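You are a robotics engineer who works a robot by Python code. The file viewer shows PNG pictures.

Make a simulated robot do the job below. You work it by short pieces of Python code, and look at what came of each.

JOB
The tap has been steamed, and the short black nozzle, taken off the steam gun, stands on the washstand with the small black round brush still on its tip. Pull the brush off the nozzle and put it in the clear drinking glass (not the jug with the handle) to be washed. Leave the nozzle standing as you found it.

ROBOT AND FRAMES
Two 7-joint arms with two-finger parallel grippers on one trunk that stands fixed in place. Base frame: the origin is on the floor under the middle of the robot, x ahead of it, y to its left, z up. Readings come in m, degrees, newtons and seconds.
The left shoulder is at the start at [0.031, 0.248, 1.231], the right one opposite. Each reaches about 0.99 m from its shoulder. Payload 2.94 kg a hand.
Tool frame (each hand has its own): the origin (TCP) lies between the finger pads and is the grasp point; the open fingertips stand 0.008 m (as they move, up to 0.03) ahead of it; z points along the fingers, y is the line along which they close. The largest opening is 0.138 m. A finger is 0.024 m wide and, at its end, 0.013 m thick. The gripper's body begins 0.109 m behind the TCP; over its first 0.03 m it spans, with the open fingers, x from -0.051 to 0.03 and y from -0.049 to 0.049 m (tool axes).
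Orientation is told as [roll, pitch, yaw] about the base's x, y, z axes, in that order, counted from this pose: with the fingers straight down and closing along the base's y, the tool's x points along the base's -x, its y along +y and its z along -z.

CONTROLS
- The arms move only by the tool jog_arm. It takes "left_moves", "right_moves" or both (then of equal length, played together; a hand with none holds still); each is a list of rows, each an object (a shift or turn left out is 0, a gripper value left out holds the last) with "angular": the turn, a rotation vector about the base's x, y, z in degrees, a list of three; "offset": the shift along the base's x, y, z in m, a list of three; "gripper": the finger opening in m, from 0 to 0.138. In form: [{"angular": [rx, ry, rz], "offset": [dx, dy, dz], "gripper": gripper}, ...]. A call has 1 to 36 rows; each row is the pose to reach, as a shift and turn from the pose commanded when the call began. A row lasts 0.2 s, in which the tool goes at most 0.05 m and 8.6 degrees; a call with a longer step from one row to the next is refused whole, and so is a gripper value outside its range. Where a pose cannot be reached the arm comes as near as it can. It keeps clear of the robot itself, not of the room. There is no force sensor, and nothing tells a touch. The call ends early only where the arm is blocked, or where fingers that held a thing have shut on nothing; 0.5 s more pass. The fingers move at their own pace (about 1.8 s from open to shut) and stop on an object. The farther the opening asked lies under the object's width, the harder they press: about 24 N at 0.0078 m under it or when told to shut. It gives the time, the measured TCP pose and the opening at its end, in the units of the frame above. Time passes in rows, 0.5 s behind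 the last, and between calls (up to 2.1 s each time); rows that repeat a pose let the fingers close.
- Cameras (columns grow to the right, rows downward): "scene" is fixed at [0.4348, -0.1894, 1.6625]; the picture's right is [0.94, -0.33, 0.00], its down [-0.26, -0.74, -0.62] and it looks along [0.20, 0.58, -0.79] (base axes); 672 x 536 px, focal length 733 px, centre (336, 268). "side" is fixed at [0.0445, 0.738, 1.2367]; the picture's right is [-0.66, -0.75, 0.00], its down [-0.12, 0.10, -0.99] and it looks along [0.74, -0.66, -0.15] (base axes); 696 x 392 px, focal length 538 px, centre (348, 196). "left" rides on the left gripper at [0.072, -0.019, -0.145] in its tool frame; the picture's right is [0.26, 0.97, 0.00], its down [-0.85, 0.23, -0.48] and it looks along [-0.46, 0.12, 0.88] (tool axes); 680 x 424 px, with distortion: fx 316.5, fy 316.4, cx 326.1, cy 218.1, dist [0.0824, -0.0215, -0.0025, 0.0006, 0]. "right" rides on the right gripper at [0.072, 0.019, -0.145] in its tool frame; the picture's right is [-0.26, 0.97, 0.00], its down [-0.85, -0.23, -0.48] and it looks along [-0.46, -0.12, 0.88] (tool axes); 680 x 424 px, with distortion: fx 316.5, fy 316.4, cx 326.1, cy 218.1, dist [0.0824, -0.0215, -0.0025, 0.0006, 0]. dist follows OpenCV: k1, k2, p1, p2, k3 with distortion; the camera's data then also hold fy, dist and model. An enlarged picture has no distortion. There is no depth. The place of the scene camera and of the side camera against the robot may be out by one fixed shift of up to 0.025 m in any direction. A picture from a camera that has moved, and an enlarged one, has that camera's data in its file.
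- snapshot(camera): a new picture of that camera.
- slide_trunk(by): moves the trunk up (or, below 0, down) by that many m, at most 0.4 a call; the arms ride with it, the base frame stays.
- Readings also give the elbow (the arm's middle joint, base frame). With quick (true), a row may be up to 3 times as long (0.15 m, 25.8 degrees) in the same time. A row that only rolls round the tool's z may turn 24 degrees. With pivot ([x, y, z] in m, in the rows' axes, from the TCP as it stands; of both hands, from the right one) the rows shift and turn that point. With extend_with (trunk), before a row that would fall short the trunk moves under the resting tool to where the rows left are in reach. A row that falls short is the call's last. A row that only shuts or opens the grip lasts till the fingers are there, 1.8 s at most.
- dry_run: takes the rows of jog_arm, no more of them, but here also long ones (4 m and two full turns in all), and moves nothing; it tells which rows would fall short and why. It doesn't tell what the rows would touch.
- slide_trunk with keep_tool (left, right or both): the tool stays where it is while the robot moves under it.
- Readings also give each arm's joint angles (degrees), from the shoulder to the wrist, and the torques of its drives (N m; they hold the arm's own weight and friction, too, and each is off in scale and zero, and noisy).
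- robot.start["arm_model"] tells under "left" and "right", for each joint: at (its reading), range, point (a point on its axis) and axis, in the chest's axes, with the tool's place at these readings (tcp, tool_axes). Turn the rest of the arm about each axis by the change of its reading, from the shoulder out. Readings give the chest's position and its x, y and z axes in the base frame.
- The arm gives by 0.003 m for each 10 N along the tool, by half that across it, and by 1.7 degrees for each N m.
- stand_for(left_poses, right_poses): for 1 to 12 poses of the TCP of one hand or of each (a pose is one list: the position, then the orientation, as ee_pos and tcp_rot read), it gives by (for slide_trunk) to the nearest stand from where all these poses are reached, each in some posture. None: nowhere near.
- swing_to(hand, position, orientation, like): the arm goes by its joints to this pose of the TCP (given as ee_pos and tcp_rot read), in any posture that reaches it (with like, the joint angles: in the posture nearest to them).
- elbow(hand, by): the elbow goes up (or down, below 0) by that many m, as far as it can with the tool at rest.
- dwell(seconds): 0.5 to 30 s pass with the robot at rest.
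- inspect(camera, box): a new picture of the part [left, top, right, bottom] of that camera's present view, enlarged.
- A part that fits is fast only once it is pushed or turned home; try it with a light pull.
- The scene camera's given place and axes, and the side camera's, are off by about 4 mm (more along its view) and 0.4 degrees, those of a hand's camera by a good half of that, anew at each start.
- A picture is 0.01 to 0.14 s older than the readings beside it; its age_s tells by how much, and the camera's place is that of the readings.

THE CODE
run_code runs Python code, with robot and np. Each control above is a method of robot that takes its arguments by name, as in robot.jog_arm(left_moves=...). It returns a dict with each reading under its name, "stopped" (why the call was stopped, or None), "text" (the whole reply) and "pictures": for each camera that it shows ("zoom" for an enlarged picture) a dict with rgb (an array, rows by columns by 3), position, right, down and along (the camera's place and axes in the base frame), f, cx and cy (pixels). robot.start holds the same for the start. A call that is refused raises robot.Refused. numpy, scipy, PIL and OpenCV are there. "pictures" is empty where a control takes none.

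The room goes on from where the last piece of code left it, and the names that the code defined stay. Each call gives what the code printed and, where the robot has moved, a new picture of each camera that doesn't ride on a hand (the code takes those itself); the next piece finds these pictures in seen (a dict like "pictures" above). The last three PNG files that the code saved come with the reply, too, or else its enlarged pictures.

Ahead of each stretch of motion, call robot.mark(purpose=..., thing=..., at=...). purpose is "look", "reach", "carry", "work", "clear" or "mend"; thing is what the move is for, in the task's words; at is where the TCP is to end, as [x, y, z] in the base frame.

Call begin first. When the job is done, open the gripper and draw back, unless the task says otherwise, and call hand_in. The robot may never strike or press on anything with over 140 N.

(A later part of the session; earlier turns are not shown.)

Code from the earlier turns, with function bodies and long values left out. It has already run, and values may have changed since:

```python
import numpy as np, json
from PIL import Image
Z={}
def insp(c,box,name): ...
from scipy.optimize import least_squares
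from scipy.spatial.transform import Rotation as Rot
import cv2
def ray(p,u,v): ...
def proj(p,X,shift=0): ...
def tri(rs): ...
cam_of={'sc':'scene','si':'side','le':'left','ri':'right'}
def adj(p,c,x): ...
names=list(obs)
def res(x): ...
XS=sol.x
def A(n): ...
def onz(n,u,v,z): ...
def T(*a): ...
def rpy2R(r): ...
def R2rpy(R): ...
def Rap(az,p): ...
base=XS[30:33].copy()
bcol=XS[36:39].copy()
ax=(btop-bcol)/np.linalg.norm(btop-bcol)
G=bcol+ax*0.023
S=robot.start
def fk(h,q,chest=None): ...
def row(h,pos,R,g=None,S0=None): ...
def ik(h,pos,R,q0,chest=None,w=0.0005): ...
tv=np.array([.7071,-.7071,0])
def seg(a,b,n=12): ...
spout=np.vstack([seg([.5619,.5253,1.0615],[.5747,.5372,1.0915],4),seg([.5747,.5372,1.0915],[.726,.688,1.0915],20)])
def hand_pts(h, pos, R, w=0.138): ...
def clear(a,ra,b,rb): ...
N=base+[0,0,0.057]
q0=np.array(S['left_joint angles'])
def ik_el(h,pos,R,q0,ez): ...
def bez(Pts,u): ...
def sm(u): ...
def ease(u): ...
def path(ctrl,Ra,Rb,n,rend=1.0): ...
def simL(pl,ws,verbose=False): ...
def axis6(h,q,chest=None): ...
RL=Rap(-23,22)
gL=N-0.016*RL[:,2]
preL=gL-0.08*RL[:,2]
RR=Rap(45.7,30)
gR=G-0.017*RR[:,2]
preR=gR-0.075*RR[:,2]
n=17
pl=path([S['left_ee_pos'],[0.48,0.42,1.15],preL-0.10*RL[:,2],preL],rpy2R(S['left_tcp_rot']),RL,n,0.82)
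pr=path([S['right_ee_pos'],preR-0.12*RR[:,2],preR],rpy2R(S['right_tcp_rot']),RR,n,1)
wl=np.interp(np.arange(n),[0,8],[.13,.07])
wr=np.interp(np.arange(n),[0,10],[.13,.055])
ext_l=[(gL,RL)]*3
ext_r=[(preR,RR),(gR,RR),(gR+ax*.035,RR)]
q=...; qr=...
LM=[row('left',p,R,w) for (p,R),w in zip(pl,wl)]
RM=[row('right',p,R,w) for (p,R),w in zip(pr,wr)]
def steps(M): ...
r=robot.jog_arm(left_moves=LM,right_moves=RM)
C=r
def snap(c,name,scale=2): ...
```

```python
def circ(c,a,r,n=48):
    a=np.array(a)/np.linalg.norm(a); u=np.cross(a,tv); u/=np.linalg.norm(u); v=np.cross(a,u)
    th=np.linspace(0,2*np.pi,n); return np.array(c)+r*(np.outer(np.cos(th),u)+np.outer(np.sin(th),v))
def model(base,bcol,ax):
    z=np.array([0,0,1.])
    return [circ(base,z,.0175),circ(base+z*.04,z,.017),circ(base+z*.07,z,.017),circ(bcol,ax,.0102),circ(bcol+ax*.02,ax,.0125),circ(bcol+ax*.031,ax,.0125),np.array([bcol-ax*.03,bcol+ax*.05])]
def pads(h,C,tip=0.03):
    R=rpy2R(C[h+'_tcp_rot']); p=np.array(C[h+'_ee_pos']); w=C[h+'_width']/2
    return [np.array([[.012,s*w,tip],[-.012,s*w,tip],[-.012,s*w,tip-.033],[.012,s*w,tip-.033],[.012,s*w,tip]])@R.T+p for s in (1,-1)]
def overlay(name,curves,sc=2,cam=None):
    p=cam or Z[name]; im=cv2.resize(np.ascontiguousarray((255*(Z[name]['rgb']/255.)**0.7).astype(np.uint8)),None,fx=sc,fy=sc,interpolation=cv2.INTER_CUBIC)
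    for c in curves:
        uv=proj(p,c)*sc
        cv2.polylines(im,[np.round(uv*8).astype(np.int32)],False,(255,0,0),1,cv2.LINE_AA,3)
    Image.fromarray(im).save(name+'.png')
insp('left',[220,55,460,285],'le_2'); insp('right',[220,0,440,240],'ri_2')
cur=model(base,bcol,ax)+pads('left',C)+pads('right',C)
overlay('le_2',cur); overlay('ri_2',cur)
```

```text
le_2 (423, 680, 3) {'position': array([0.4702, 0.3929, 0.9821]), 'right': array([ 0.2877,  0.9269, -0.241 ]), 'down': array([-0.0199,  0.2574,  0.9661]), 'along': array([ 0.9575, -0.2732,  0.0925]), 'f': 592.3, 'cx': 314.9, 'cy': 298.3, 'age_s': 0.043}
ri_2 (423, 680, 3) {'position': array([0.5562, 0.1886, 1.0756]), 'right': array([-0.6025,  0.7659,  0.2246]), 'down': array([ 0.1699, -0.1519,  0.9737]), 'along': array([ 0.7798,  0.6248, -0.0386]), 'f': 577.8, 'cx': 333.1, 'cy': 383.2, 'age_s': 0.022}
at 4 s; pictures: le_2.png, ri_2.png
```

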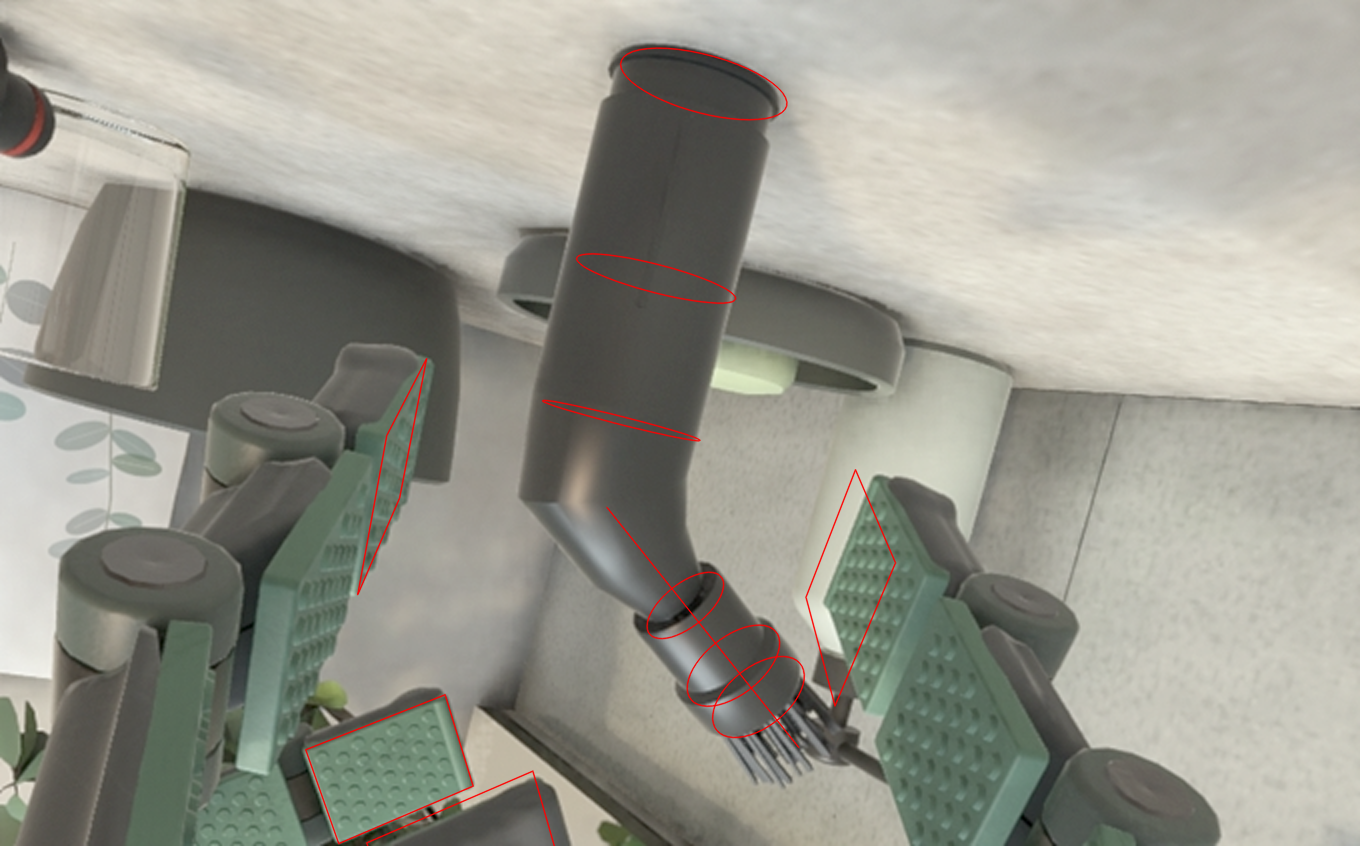

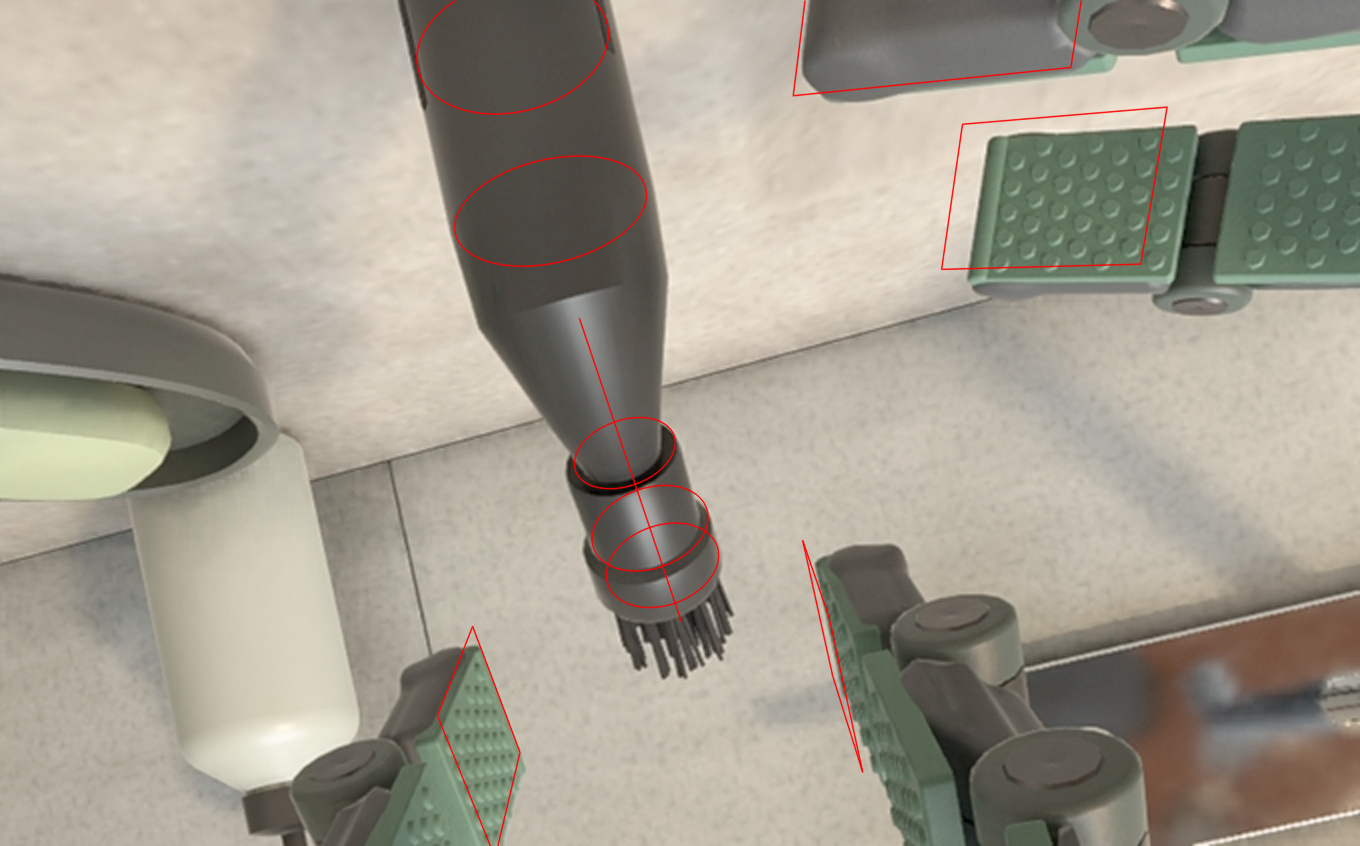

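```python
C1=C
padobs=[('le_2','left',1,1,0,872,478),('le_2','left',1,-1,0,822,603),('le_2','left',1,-1,1,866,712),('le_2','left',1,1,1,928,575),
('le_2','left',-1,1,0,430,360),('le_2','left',-1,1,1,381,423),
('le_2','right',-1,1,0,445,695),('le_2','right',-1,-1,0,472,785),('le_2','right',-1,-1,1,338,842),('le_2','right',-1,1,1,305,748),
('ri_2','left',1,1,0,990,137),('ri_2','left',1,-1,0,968,283),('ri_2','left',1,-1,1,1173,280),('ri_2','left',1,1,1,1196,126),
('ri_2','right',-1,1,0,478,648),('ri_2','right',-1,-1,0,524,770),('ri_2','right',-1,1,1,432,742),('ri_2','right',1,1,0,817,560),('ri_2','right',1,1,1,856,630)]
sil={'body':[('le_2',555,305),('le_2',522,485),('le_2',728,320),('le_2',702,420),('ri_2',430,130),('ri_2',478,320),('ri_2',620,80),('ri_2',666,270)],
'col':[('le_2',637,632),('le_2',680,685),('le_2',717,570),('le_2',757,618),('ri_2',568,478),('ri_2',588,535),('ri_2',678,445),('ri_2',697,505)],
'head':[('le_2',680,700),('le_2',703,728),('le_2',772,625),('ri_2',584,558),('ri_2',598,598),('ri_2',708,520),('ri_2',720,565)]}
def res2(y,show=False):
    x=y[:45]; tl,tr,L,hw,off,rb,rc,rh=y[45:53]; r=list(res(x))
    b=x[30:33]; bc=x[36:39]; a=x[33:36]-bc; a=a/np.linalg.norm(a)
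    for n,h,s,sx,rear,u,v in padobs:
        R=rpy2R(C1[h+'_tcp_rot']); X=np.array(C1[h+'_ee_pos'])+R@np.array([sx*hw,s*(C1[h+'_width']/2+off),(tl if h=='left' else tr)-rear*L])
        o,d=ray(adj(Z[n],cam_of[n[:2]],x),u/2,v/2); e=np.cross(X-o,d); r.extend(e/(0.0005 if h[0]==n[0] else 0.0015))
        if show: print(n,h,s,sx,rear,round(np.linalg.norm(e)*1000,1))
    for k,(c,aa,rad) in {'body':(b,np.array([0,0,1.]),rb),'col':(bc,a,rc),'head':(bc,a,rh)}.items():
        for n,u,v in sil[k]:
            o,d=ray(adj(Z[n],cam_of[n[:2]],x),u/2,v/2); m=np.cross(d,aa); m/=np.linalg.norm(m)
            r.append((abs((c-o)@m)-rad)/0.0005)
            if show: print(k,round(r[-1]*.5,1),end='; ')
    return np.array(r)
s2=least_squares(res2,np.concatenate([XS,[.027,.028,.033,.012,.001,.017,.0105,.013]]),x_scale=0.001); Y=s2.x; res2(Y,True)
print('\n',s2.cost,Y[:3],Y[3:27].reshape(4,6),Y[45:]); 
for j,k in enumerate(names): print(k,Y[27+3*j:30+3*j],Y[27+3*j:30+3*j]-XS[27+3*j:30+3*j])
insp('scene',[560,345,672,475],'sc_g2'); insp('left',[110,60,290,200],'le_g2')
```

```text
le_2 left 1 1 0 1.0
le_2 left 1 -1 0 0.8
le_2 left 1 -1 1 0.9
le_2 left 1 1 1 0.9
le_2 left -1 1 0 0.8
le_2 left -1 1 1 1.5
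le_2 right -1 1 0 0.4
le_2 right -1 -1 0 0.3
le_2 right -1 -1 1 0.4
le_2 right -1 1 1 0.3
ri_2 left 1 1 0 0.4
ri_2 left 1 -1 0 0.2
ri_2 left 1 -1 1 0.7
ri_2 left 1 1 1 0.4
ri_2 right -1 1 0 0.7
ri_2 right -1 -1 0 0.6
ri_2 right -1 1 1 1.0
ri_2 right 1 1 0 0.8
ri_2 right 1 1 1 1.1
body 1.2; body -0.8; body 0.2; body 0.1; body 0.2; body -0.6; body -0.2; body -0.0; col -0.1; col 0.2; col -0.2; col 0.4; col -0.3; col -0.2; col -0.3; col 0.4; head 0.1; head 0.3; head -0.0; head 0.0; head 0.2; head -0.4; head -0.2; 
 34.89724269990652 [-0.0072  0.0021 -0.0041] [[-0.0018 -0.0004 -0.0008 -0.001   0.0049  0.001 ]
 [ 0.0015  0.0004  0.0006  0.0019 -0.0003 -0.0033]
 [ 0.0009 -0.0018  0.0013 -0.0014  0.0014 -0.0005]
 [ 0.0008 -0.001  -0.0023 -0.0001  0.0012  0.0011]] [0.027  0.0284 0.0329 0.0118 0.0012 0.017  0.0113 0.0135]
drain [0.526  0.4857 0.835 ] [-0.0004 -0.0026  0.0019]
base [0.7079 0.3116 0.9008] [-0.0011 -0.002   0.001 ]
btop [0.7552 0.3584 1.0345] [ 0.0003 -0.0031  0.001 ]
bcol [0.7261 0.3301 1.0066] [-0.0005 -0.0024  0.0013]
rim [0.8341 0.0415 0.9899] [-0.0023 -0.0009  0.0006]
guntip [0.7793 0.0732 0.9159] [-0.0018 -0.0011  0.0011]
sc_g2 (536, 672, 3) {'position': array([ 0.4348, -0.1894,  1.6625]), 'right': array([ 0.9434, -0.3317,  0.    ]), 'down': array([-0.2611, -0.7425, -0.6169]), 'along': array([ 0.2047,  0.582 , -0.787 ]), 'f': 3020.7, 'cx': -713.4, 'cy': -317.5, 'age_s': 0.042}
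le_g2 (423, 680, 3) {'position': array([0.4702, 0.3929, 0.9821]), 'right': array([ 0.2877,  0.9269, -0.241 ]), 'down': array([-0.0199,  0.2574,  0.9661]), 'along': array([ 0.9575, -0.2732,  0.0925]), 'f': 975.1, 'cx': 717.3, 'cy': 476.2, 'age_s': 0.043}
at 4 s; pictures: sc_g2.png, le_g2.png
```

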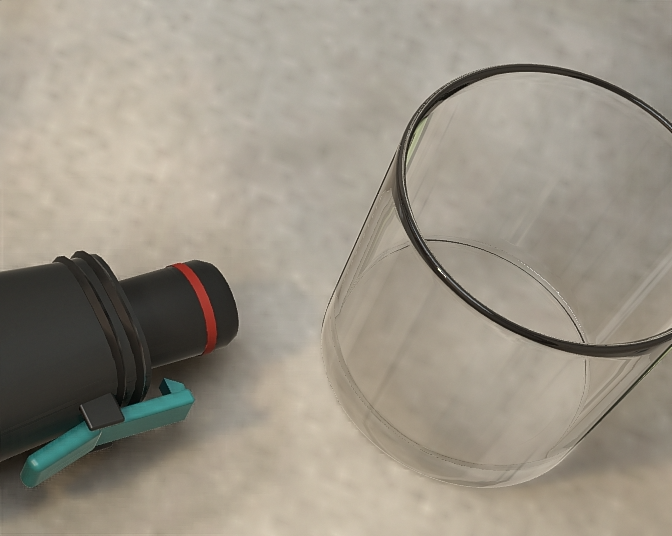

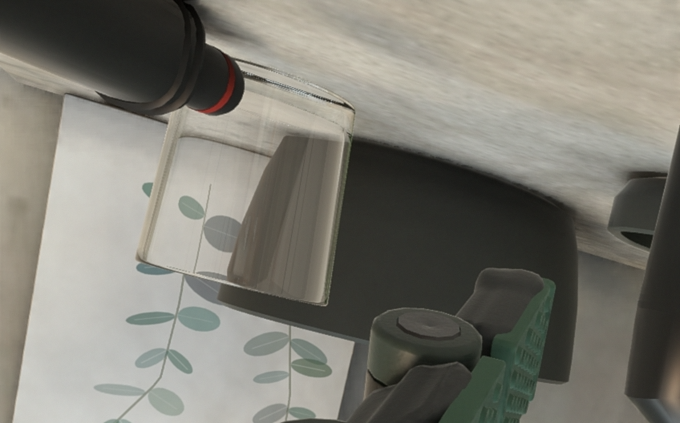

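```python
XS0=XS.copy(); XS=Y[:45].copy()
base=XS[30:33].copy(); btop=XS[33:36].copy(); bcol=XS[36:39].copy(); rim=XS[39:42].copy()
ax=(btop-bcol)/np.linalg.norm(btop-bcol); print(ax)
N=np.array([base[0],base[1],0.957])-0.0005*RL[:,1]; gL=N-0.015*RL[:,2]
pl=path([C['left_ee_pos'],gL],rpy2R(C['left_tcp_rot']),RL,6)
M=[row('left',p,R,w,C) for (p,R),w in zip(pl,np.linspace(.066,.052,6))]
print(robot.dry_run(left_moves=M)['text'])
robot.mark(purpose="reach",thing="the short black nozzle",at=[float(x) for x in gL])
C=robot.jog_arm(left_moves=M); print(C['text'])
insp('left',[200,50,460,330],'le_3'); overlay('le_3',model(base,bcol,ax)+pads('left',C,.029),cam=A('le_3'))
snap('right','ri_3')
```

```text
[0.5906 0.5738 0.5674]
every row is in reach
time: 5.8
left_ee_pos: [0.6932, 0.3167, 0.9633]
left_tcp_rot: [-0.1, -68.1, -23.0]
left_width: 0.0518
left_joint angles: [16.0, 55.0, -23.0, 112.2, 31.4, -30.1, 26.2]
left_joint torques: [9.61, 16.48, 6.39, 5.12, -1.39, 1.93, 0.16]
left_elbow: [0.1456, 0.5422, 1.0148]
right_ee_pos: [0.6839, 0.2896, 1.0641]
right_tcp_rot: [-0.3, -60.2, 46.0]
right_width: 0.0547
right_joint angles: [94.0, 17.0, -76.0, 70.2, -127.8, 36.5, -133.2]
right_joint torques: [23.84, 5.59, 9.84, 1.5, 0.45, -1.69, 0.06]
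right_elbow: [0.4379, -0.2023, 1.2506]
left joints allow a turn about the tool's z of: [340.0, -300.0]
trunk travel left (down, up): [-0.4, 0.334]
chest position: [0.0206, 0.0006, 1.229]
chest axes: [[0.9984, 0.0, -0.0567], [0.0, 1.0, -0.0004], [0.0567, 0.0004, 0.9984]]
le_3 (423, 680, 3) {'position': array([0.5375, 0.3632, 0.95  ]), 'right': array([ 0.2908,  0.9249, -0.2451]), 'down': array([-0.0239,  0.2631,  0.9645]), 'along': array([ 0.9565, -0.2745,  0.0987]), 'f': 486.8, 'cx': 334.3, 'cy': 252.4, 'age_s': 0.029}
at 6 s; pictures: scene, side, le_3.png, ri_3.png
```

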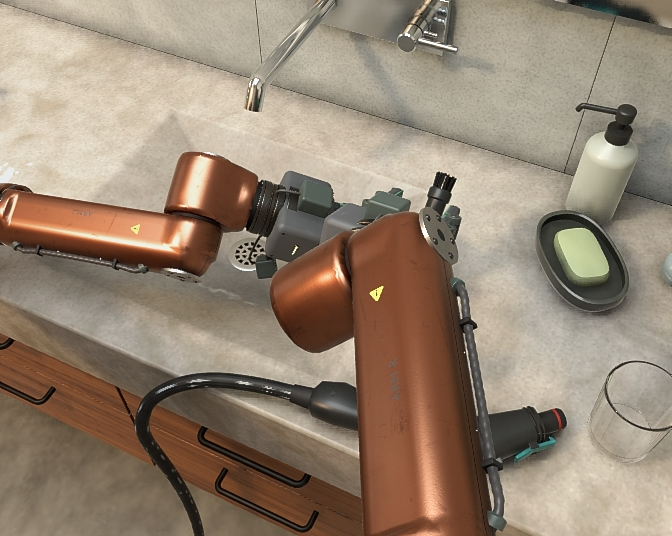

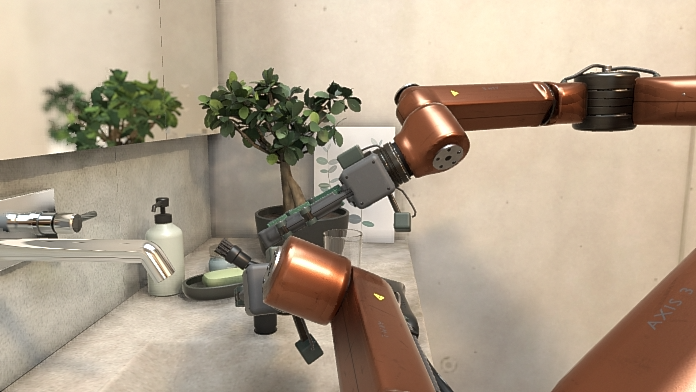

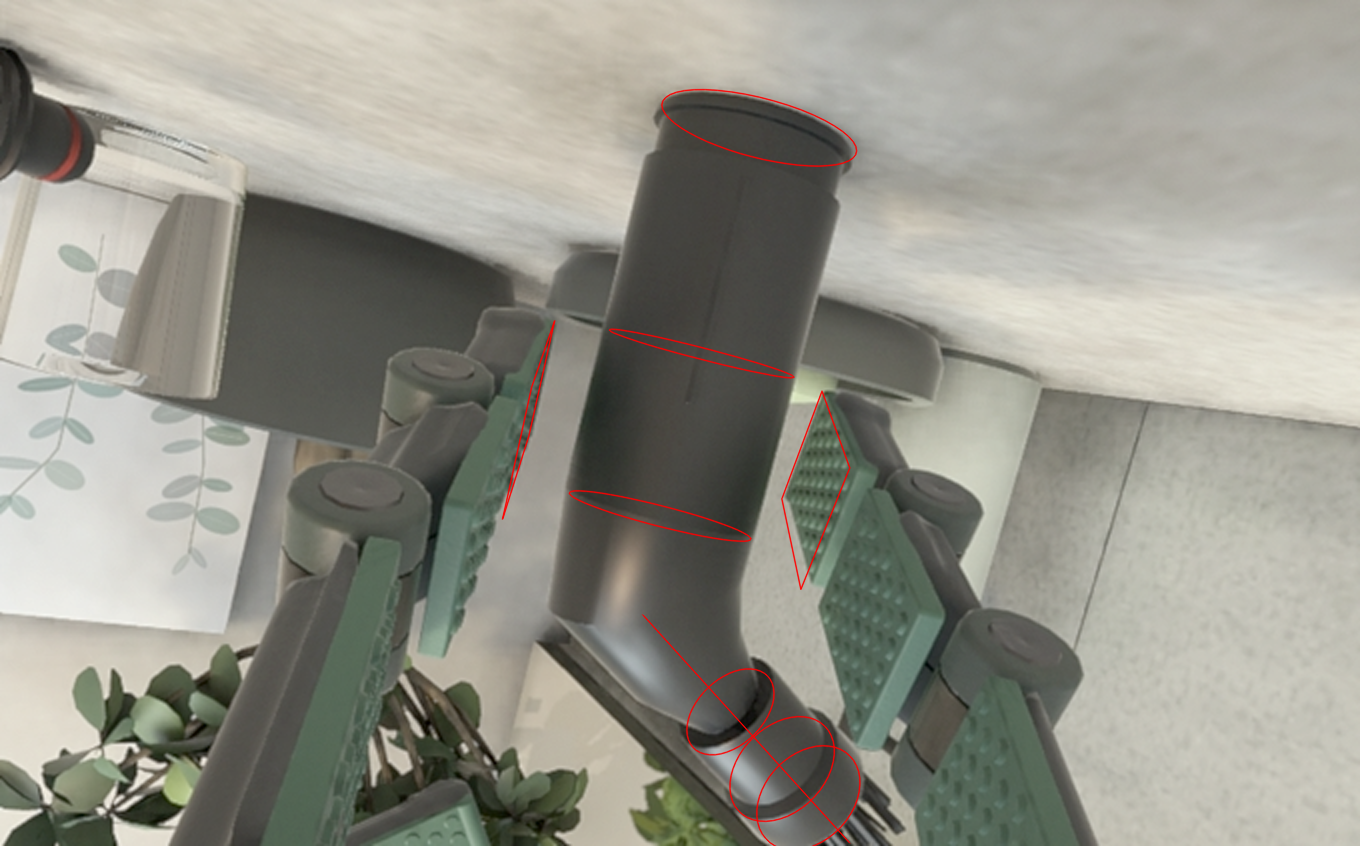

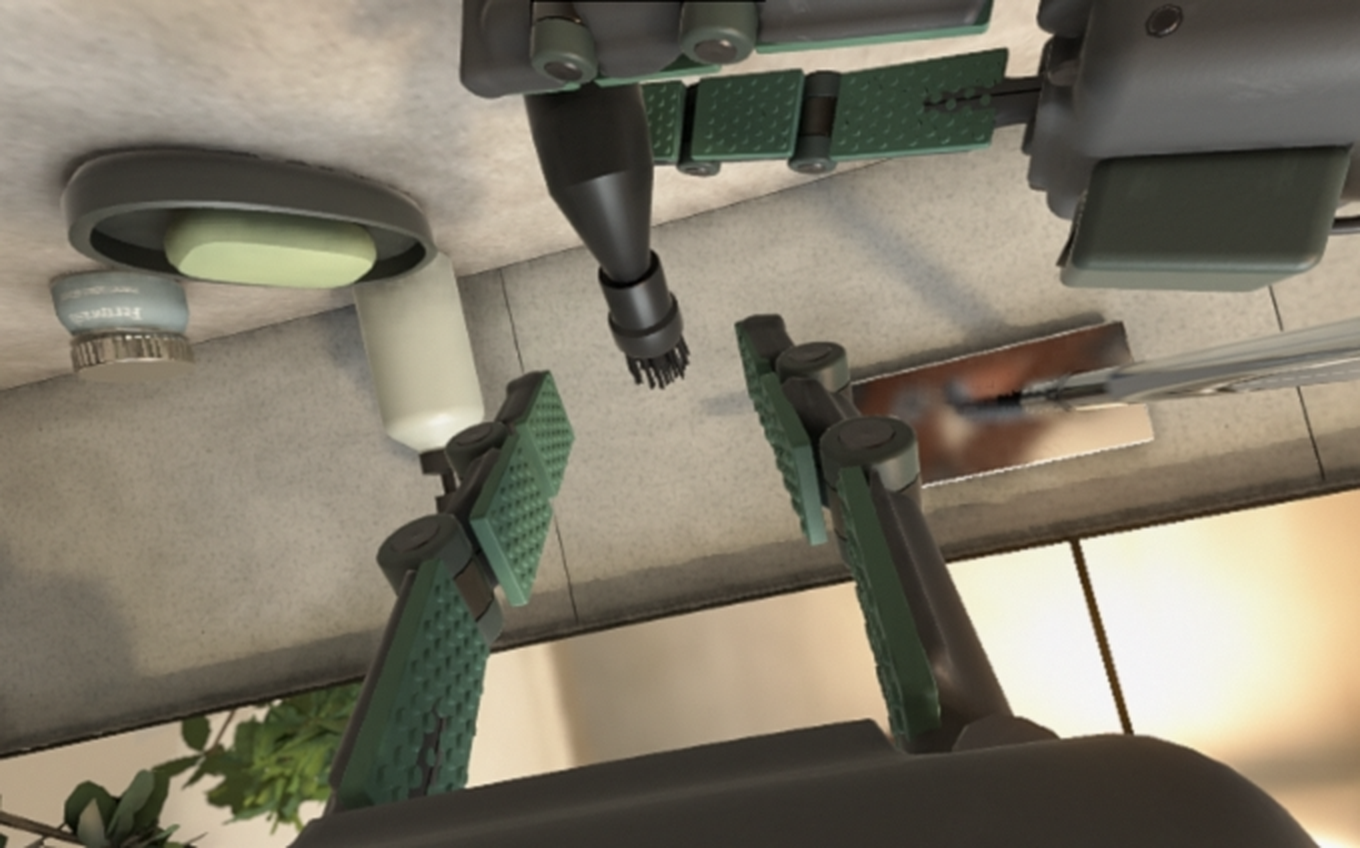

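```python
C=robot.jog_arm(left_moves=[{'gripper':0.02}]); print(C['stopped'],C['left_width'],C['left_ee_pos'])
ax=np.array([np.cos(np.radians(35))*.7071]*2+[np.sin(np.radians(35))])
RR=Rap(45,30); G=bcol+ax*0.024; gR=G-0.016*RR[:,2]
pr=path([C['right_ee_pos'],gR],rpy2R(C['right_tcp_rot']),RR,6)
M=[row('right',p,R,w,C) for (p,R),w in zip(pr,[.055,.051,.051,.047,.044,.044])]
d=robot.dry_run(right_moves=M+[row('right',gR+ax*.035,RR,None,C)])['text']; print(d)
if 0.028<C['left_width']<0.037 and d.startswith('every'):
    robot.mark(purpose="reach",thing="the small black round brush",at=[float(x) for x in gR])
    C=robot.jog_arm(right_moves=M); print(C['text'])
cur=model(base,bcol,ax)+pads('left',C,.029)+pads('right',C,.029)
insp('left',[200,60,460,400],'le_4'); overlay('le_4',cur,cam=A('le_4'))
insp('right',[240,60,420,280],'ri_4'); overlay('ri_4',cur,cam=A('ri_4'))
```

```text
None 0.0354 [0.6939, 0.317, 0.961]
every row is in reach
time: 8.3
left_ee_pos: [0.6938, 0.3172, 0.961]
left_tcp_rot: [-0.3, -68.1, -22.9]
left_width: 0.0354
left_joint angles: [16.0, 55.1, -23.1, 112.1, 31.5, -30.0, 26.2]
left_joint torques: [10.13, 16.52, 6.43, 4.67, -1.42, 2.27, 0.09]
left_elbow: [0.1481, 0.5411, 1.0182]
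right_ee_pos: [0.7287, 0.336, 1.0274]
right_tcp_rot: [0.5, -60.0, 44.6]
right_width: 0.0445
right_joint angles: [92.8, 4.9, -76.9, 46.8, -117.9, 28.1, -147.9]
right_joint torques: [23.67, 7.22, 6.2, 1.86, 0.48, -2.14, 0.11]
right_elbow: [0.4219, -0.1278, 1.2178]
right joints allow a turn about the tool's z of: [360.0, -30.0]
trunk travel left (down, up): [-0.4, 0.334]
chest position: [0.0208, 0.0006, 1.229]
chest axes: [[0.9984, 0.0, -0.0568], [0.0, 1.0, -0.0004], [0.0568, 0.0004, 0.9984]]
le_4 (423, 680, 3) {'position': array([0.5378, 0.3636, 0.9495]), 'right': array([ 0.2906,  0.9248, -0.2456]), 'down': array([-0.0234,  0.2634,  0.9644]), 'along': array([ 0.9565, -0.2745,  0.0983]), 'f': 402.1, 'cx': 335.2, 'cy': 196.5, 'age_s': 0.034}
ri_4 (423, 680, 3) {'position': array([0.5998, 0.2348, 1.041 ]), 'right': array([-0.587,  0.776,  0.231]), 'down': array([ 0.1759, -0.1564,  0.972 ]), 'along': array([ 0.7903,  0.6111, -0.0447]), 'f': 618.8, 'cx': 332.5, 'cy': 302.5, 'age_s': 0.046}
at 8 s; pictures: scene, side, le_4.png, ri_4.png
```

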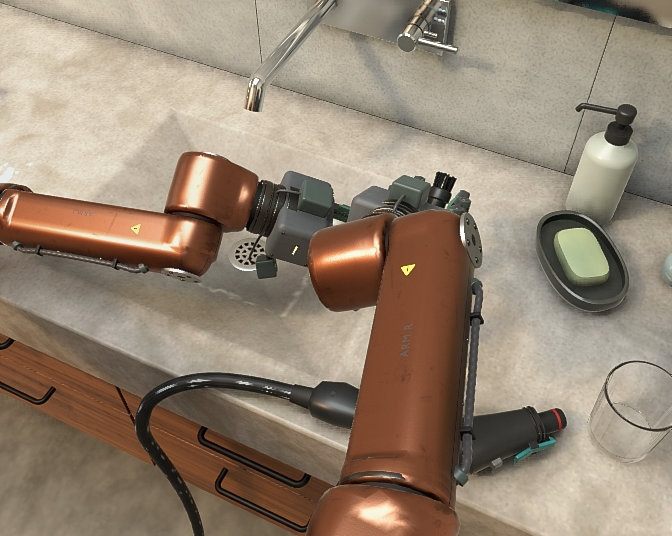

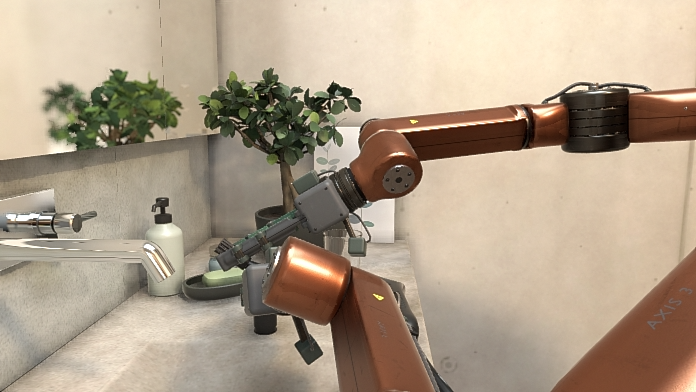

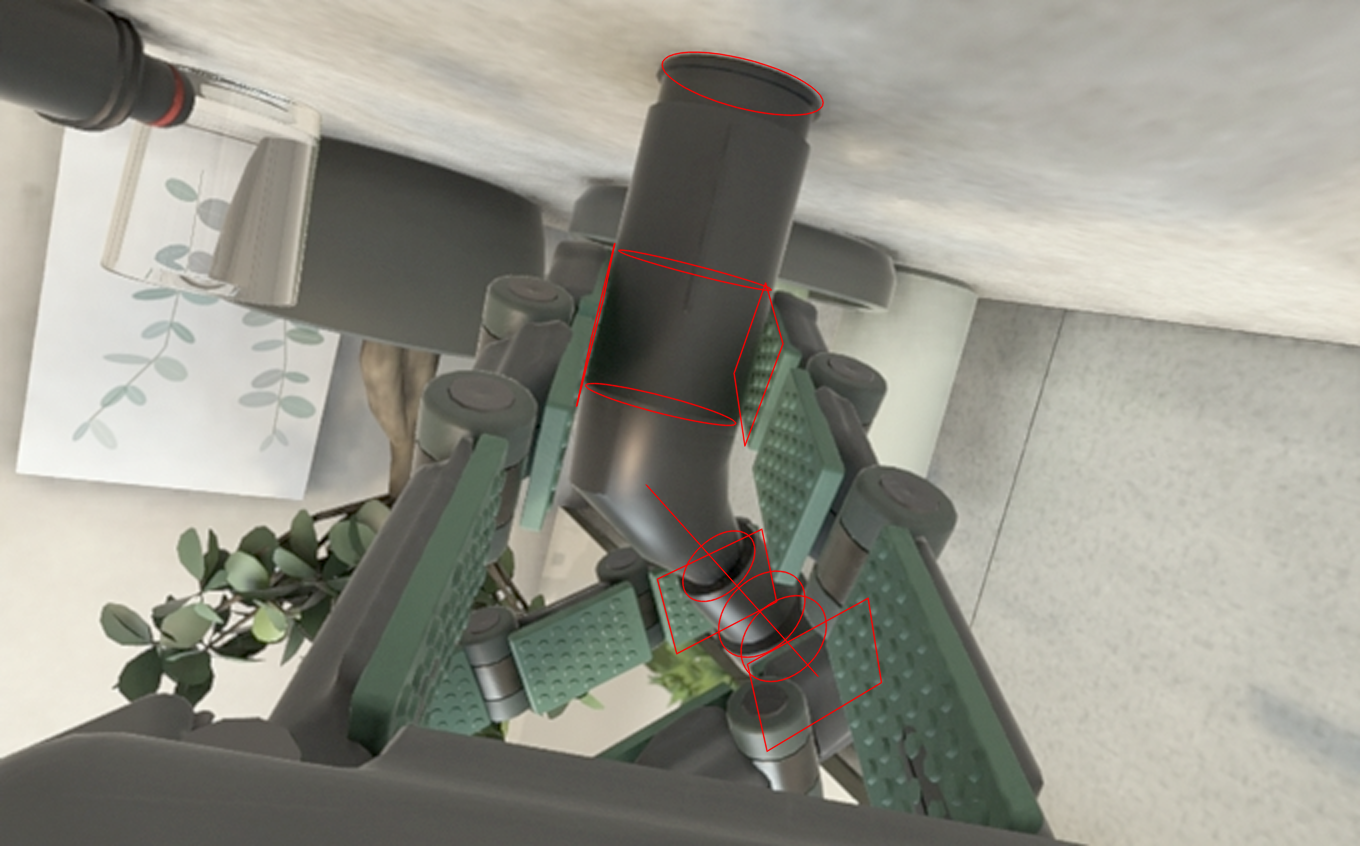

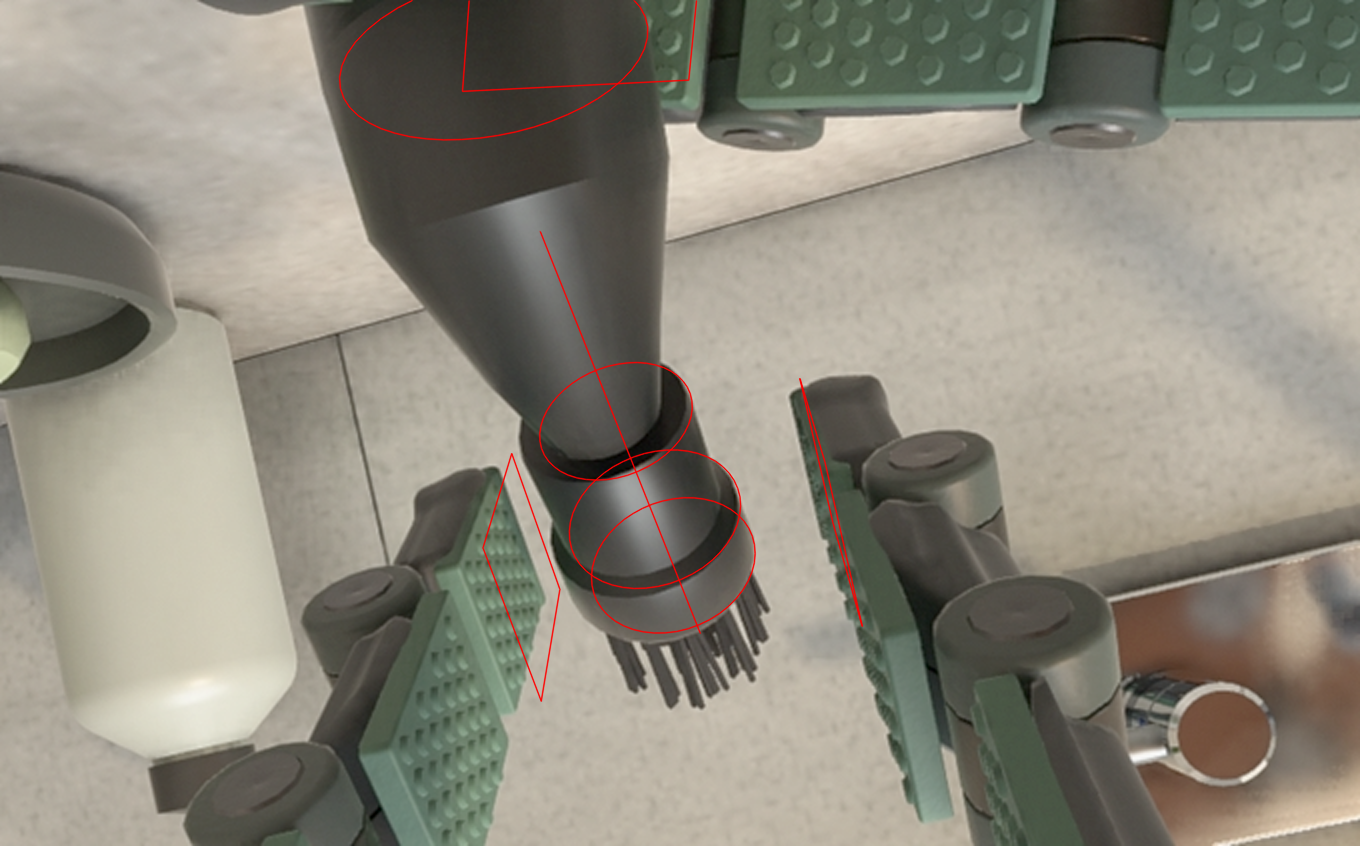

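```python
C=robot.jog_arm(right_moves=[{'gripper':0.012}]); print(C['stopped'],C['right_width'],C['right_ee_pos'],C['left_width'])
Cg=C
if 0.02<C['right_width']<0.03:
    robot.mark(purpose="work",thing="pull the brush off the nozzle",at=[float(x) for x in np.array(C['right_ee_pos'])+ax*.032])
    C=robot.jog_arm(right_moves=[{'offset':[float(x) for x in ax*s]} for s in (.0015,.004,.007,.010,.013,.017,.021,.025,.029,.032)])
    print(C['text'])
cur=model(base,bcol,ax)+pads('left',C,.029)+pads('right',C,.029)
insp('left',[200,60,460,400],'le_5'); overlay('le_5',cur[:4],cam=A('le_5'))
insp('right',[220,0,440,280],'ri_5'); overlay('ri_5',cur[:4],cam=A('ri_5'))
insp('side',[170,205,330,345],'si_5')
```

```text
None 0.0278 [0.7287, 0.3338, 1.0276] 0.0354
time: 12.3
left_ee_pos: [0.6988, 0.3243, 0.9734]
left_tcp_rot: [-0.3, -69.1, -22.2]
left_width: 0.0365
left_joint angles: [16.3, 55.3, -22.2, 111.8, 31.6, -29.7, 26.5]
left_joint torques: [2.3, 7.99, -4.31, 8.16, 2.5, 0.01, -0.32]
left_elbow: [0.1463, 0.5438, 1.0166]
right_ee_pos: [0.7411, 0.3472, 1.0372]
right_tcp_rot: [-0.4, -58.4, 45.5]
right_width: 0.0278
right_joint angles: [93.4, 1.0, -74.1, 37.9, -109.1, 28.8, -160.6]
right_joint torques: [35.68, 7.17, 14.75, 2.84, 1.46, -10.95, 0.31]
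right_elbow: [0.411, -0.1063, 1.218]
right joints allow a turn about the tool's z of: [360.0, -10.0]
trunk travel left (down, up): [-0.4, 0.334]
chest position: [0.0208, 0.0006, 1.229]
chest axes: [[0.9984, 0.0, -0.0568], [0.0, 1.0, -0.0004], [0.0568, 0.0004, 0.9984]]
le_5 (423, 680, 3) {'position': array([0.5429, 0.3683, 0.9588]), 'right': array([ 0.282 ,  0.9273, -0.246 ]), 'down': array([-0.0446,  0.2687,  0.9622]), 'along': array([ 0.9583, -0.2604,  0.1171]), 'f': 402.1, 'cx': 335.2, 'cy': 196.5, 'age_s': 0.016}
ri_5 (423, 680, 3) {'position': array([0.6128, 0.2473, 1.0535]), 'right': array([-0.5888,  0.7775,  0.2209]), 'down': array([ 0.189 , -0.1332,  0.9729]), 'along': array([ 0.7859,  0.6146, -0.0685]), 'f': 493.2, 'cx': 334.1, 'cy': 327.0, 'age_s': 0.028}
si_5 (392, 696, 3) {'position': array([0.0445, 0.738 , 1.2367]), 'right': array([-0.6647, -0.7472,  0.    ]), 'down': array([-0.1154,  0.1027, -0.988 ]), 'along': array([ 0.7382, -0.6567, -0.1545]), 'f': 1507.8, 'cx': 622.4, 'cy': -25.2, 'age_s': 0.018}
at 12 s; pictures: scene, side, le_5.png, ri_5.png, si_5.png
```

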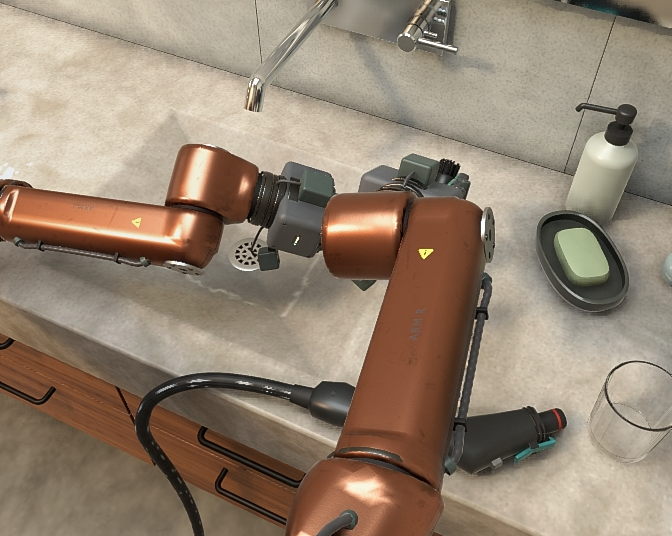

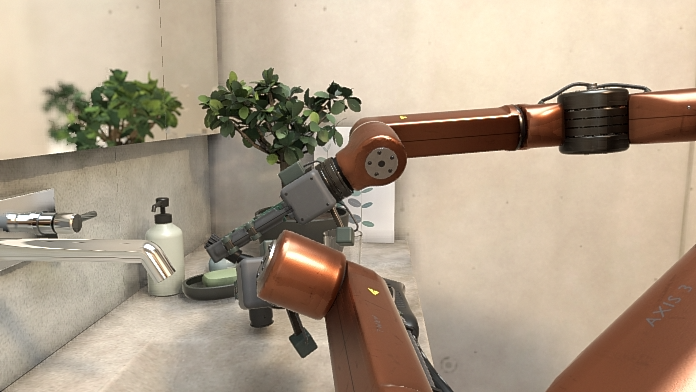

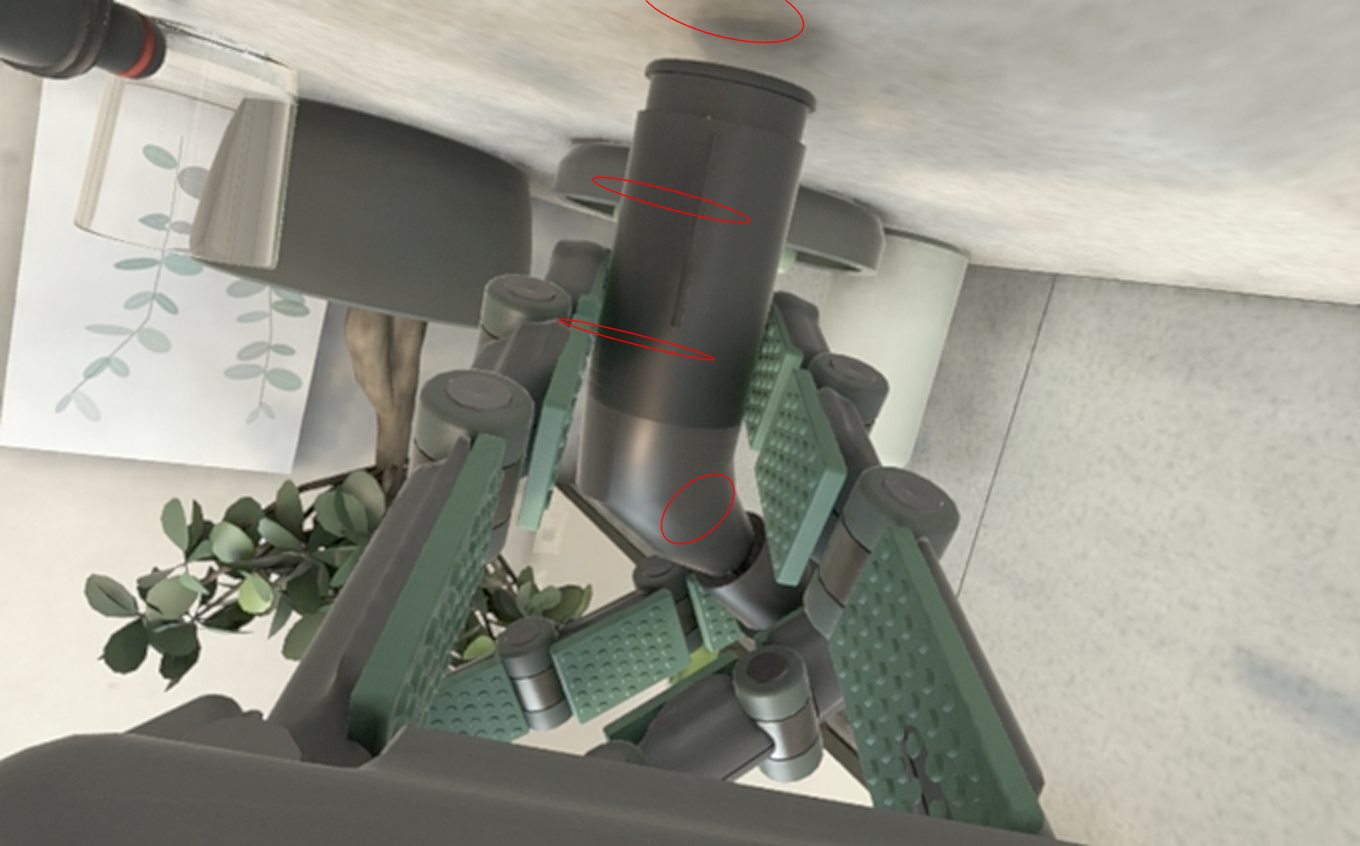

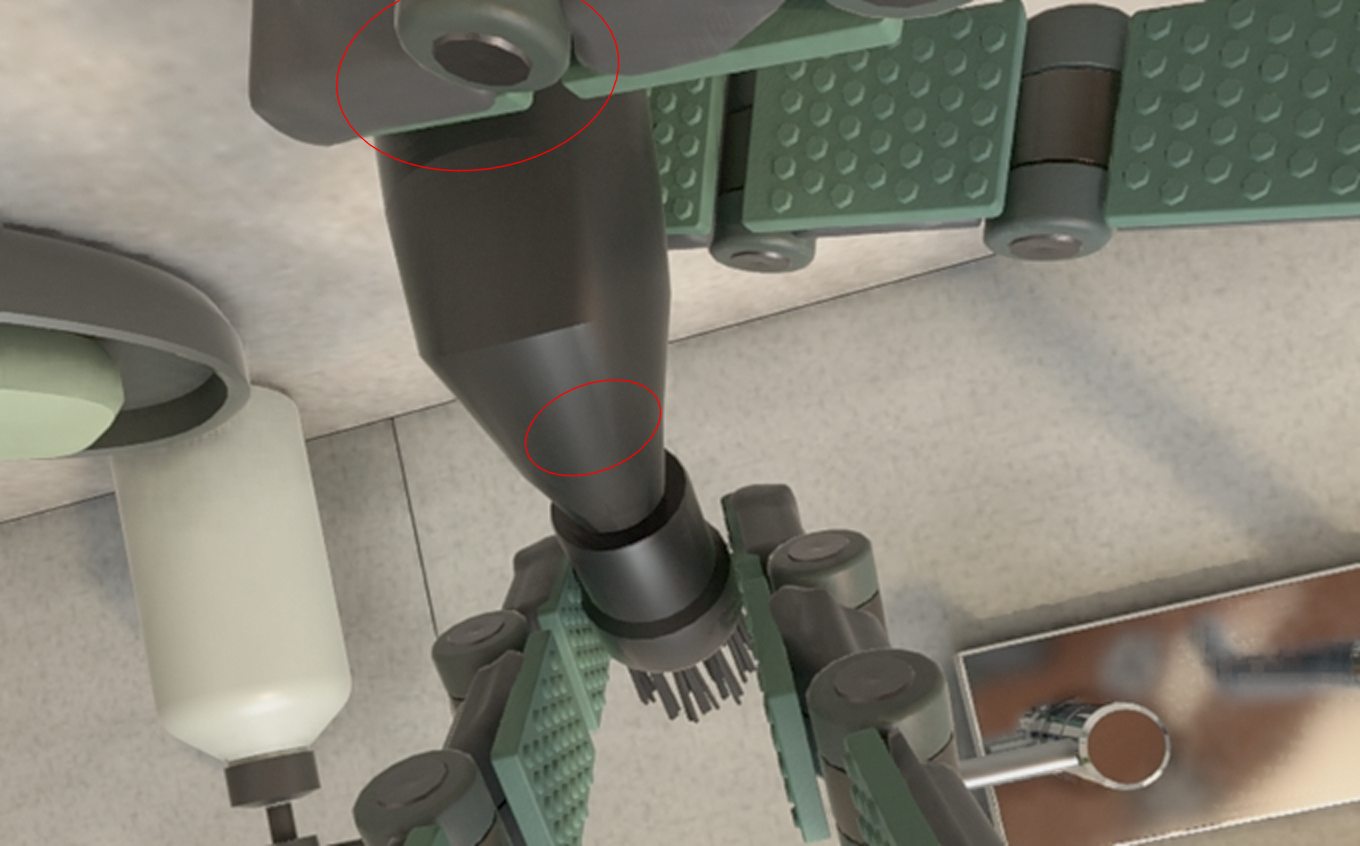

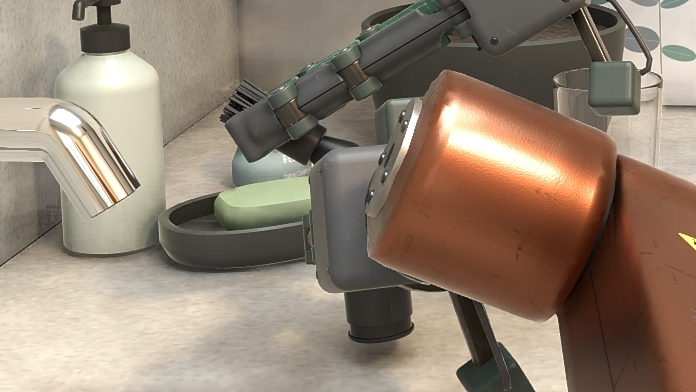

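```python
def chest(C): return (np.array(C['chest position']),np.array(C['chest axes']).T)
def jac(h,C):
    q=np.array(C[h+'_joint angles']); p,R,_=fk(h,q,chest(C)); J=np.zeros((6,7))
    for i in range(7):
        q2=q.copy(); q2[i]+=.01; p2,R2,_=fk(h,q2,chest(C))
        J[:3,i]=(p2-p)/np.radians(.01); J[3:,i]=Rot.from_matrix(R2@R.T).as_rotvec()/np.radians(.01)
    return J
def force(h,C,C0):
    dt=np.array(C[h+'_joint torques'])-C0[h+'_joint torques']; J=jac(h,C)
    w=np.array([.5,.5,.7,.7,2,2,4])
    Aa=np.vstack([J.T*w[:,None],np.hstack([np.zeros((3,3)),np.eye(3)*.5])]); b=np.concatenate([dt*w,np.zeros(3)])
    F=np.linalg.lstsq(Aa,b,rcond=None)[0]; return F.round(2),round(float(F[:3]@ax),1),(J.T@F-dt).round(1)
print(Cg['text'])
for h in ('left','right'): print(h,force(h,C,Cg))
insp('left',[310,230,410,330],'le_6'); overlay('le_6',[])
insp('right',[280,130,380,250],'ri_6'); overlay('ri_6',[])
insp('side',[200,220,280,275],'si_6'); overlay('si_6',[])
```

```text
time: 9.8
left_ee_pos: [0.6936, 0.3175, 0.961]
left_tcp_rot: [-0.4, -68.2, -22.7]
left_width: 0.0354
left_joint angles: [15.8, 54.9, -22.9, 112.1, 31.3, -30.0, 26.3]
left_joint torques: [10.01, 15.94, 6.35, 5.2, -1.4, 2.45, 0.09]
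left_elbow: [0.1461, 0.5434, 1.015]
right_ee_pos: [0.7287, 0.3338, 1.0276]
right_tcp_rot: [0.3, -59.9, 44.7]
right_width: 0.0278
right_joint angles: [92.9, 5.1, -76.9, 46.9, -117.9, 28.2, -147.9]
right_joint torques: [24.35, 4.86, 7.93, 2.22, 0.9, -2.22, 0.04]
right_elbow: [0.4189, -0.1327, 1.2199]
right joints allow a turn about the tool's z of: [360.0, -30.0]
trunk travel left (down, up): [-0.4, 0.334]
chest position: [0.0208, 0.0006, 1.229]
chest axes: [[0.9984, 0.0, -0.0568], [0.0, 1.0, -0.0004], [0.0568, 0.0004, 0.9984]]
left (array([ -5.22, -11.34, -11.24,   0.47,   1.99,  -1.55]), -16.0, array([-0. ,  2.1, -2.1, -0.4, -0.6,  0.3,  0.2]))
right (array([18.61, 17.99,  9.23,  2.89, -1.01,  1.63]), 26.5, array([ 0.7, -1.7,  1.4, -1. , -0.2,  0.3,  0. ]))
le_6 (423, 680, 3) {'position': array([0.5429, 0.3683, 0.9588]), 'right': array([ 0.282 ,  0.9273, -0.246 ]), 'down': array([-0.0446,  0.2687,  0.9622]), 'along': array([ 0.9583, -0.2604,  0.1171]), 'f': 1351.3, 'cx': 196.1, 'cy': -51.0, 'age_s': 0.016}
ri_6 (423, 680, 3) {'position': array([0.6128, 0.2473, 1.0535]), 'right': array([-0.5888,  0.7775,  0.2209]), 'down': array([ 0.189 , -0.1332,  0.9729]), 'along': array([ 0.7859,  0.6146, -0.0685]), 'f': 1123.4, 'cx': 326.2, 'cy': 310.1, 'age_s': 0.028}
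si_6 (392, 696, 3) {'position': array([0.0445, 0.738 , 1.2367]), 'right': array([-0.6647, -0.7472,  0.    ]), 'down': array([-0.1154,  0.1027, -0.988 ]), 'along': array([ 0.7382, -0.6567, -0.1545]), 'f': 3838.1, 'cx': 1117.7, 'cy': -171.1, 'age_s': 0.018}
at 12 s; pictures: le_6.png, ri_6.png, si_6.png
```

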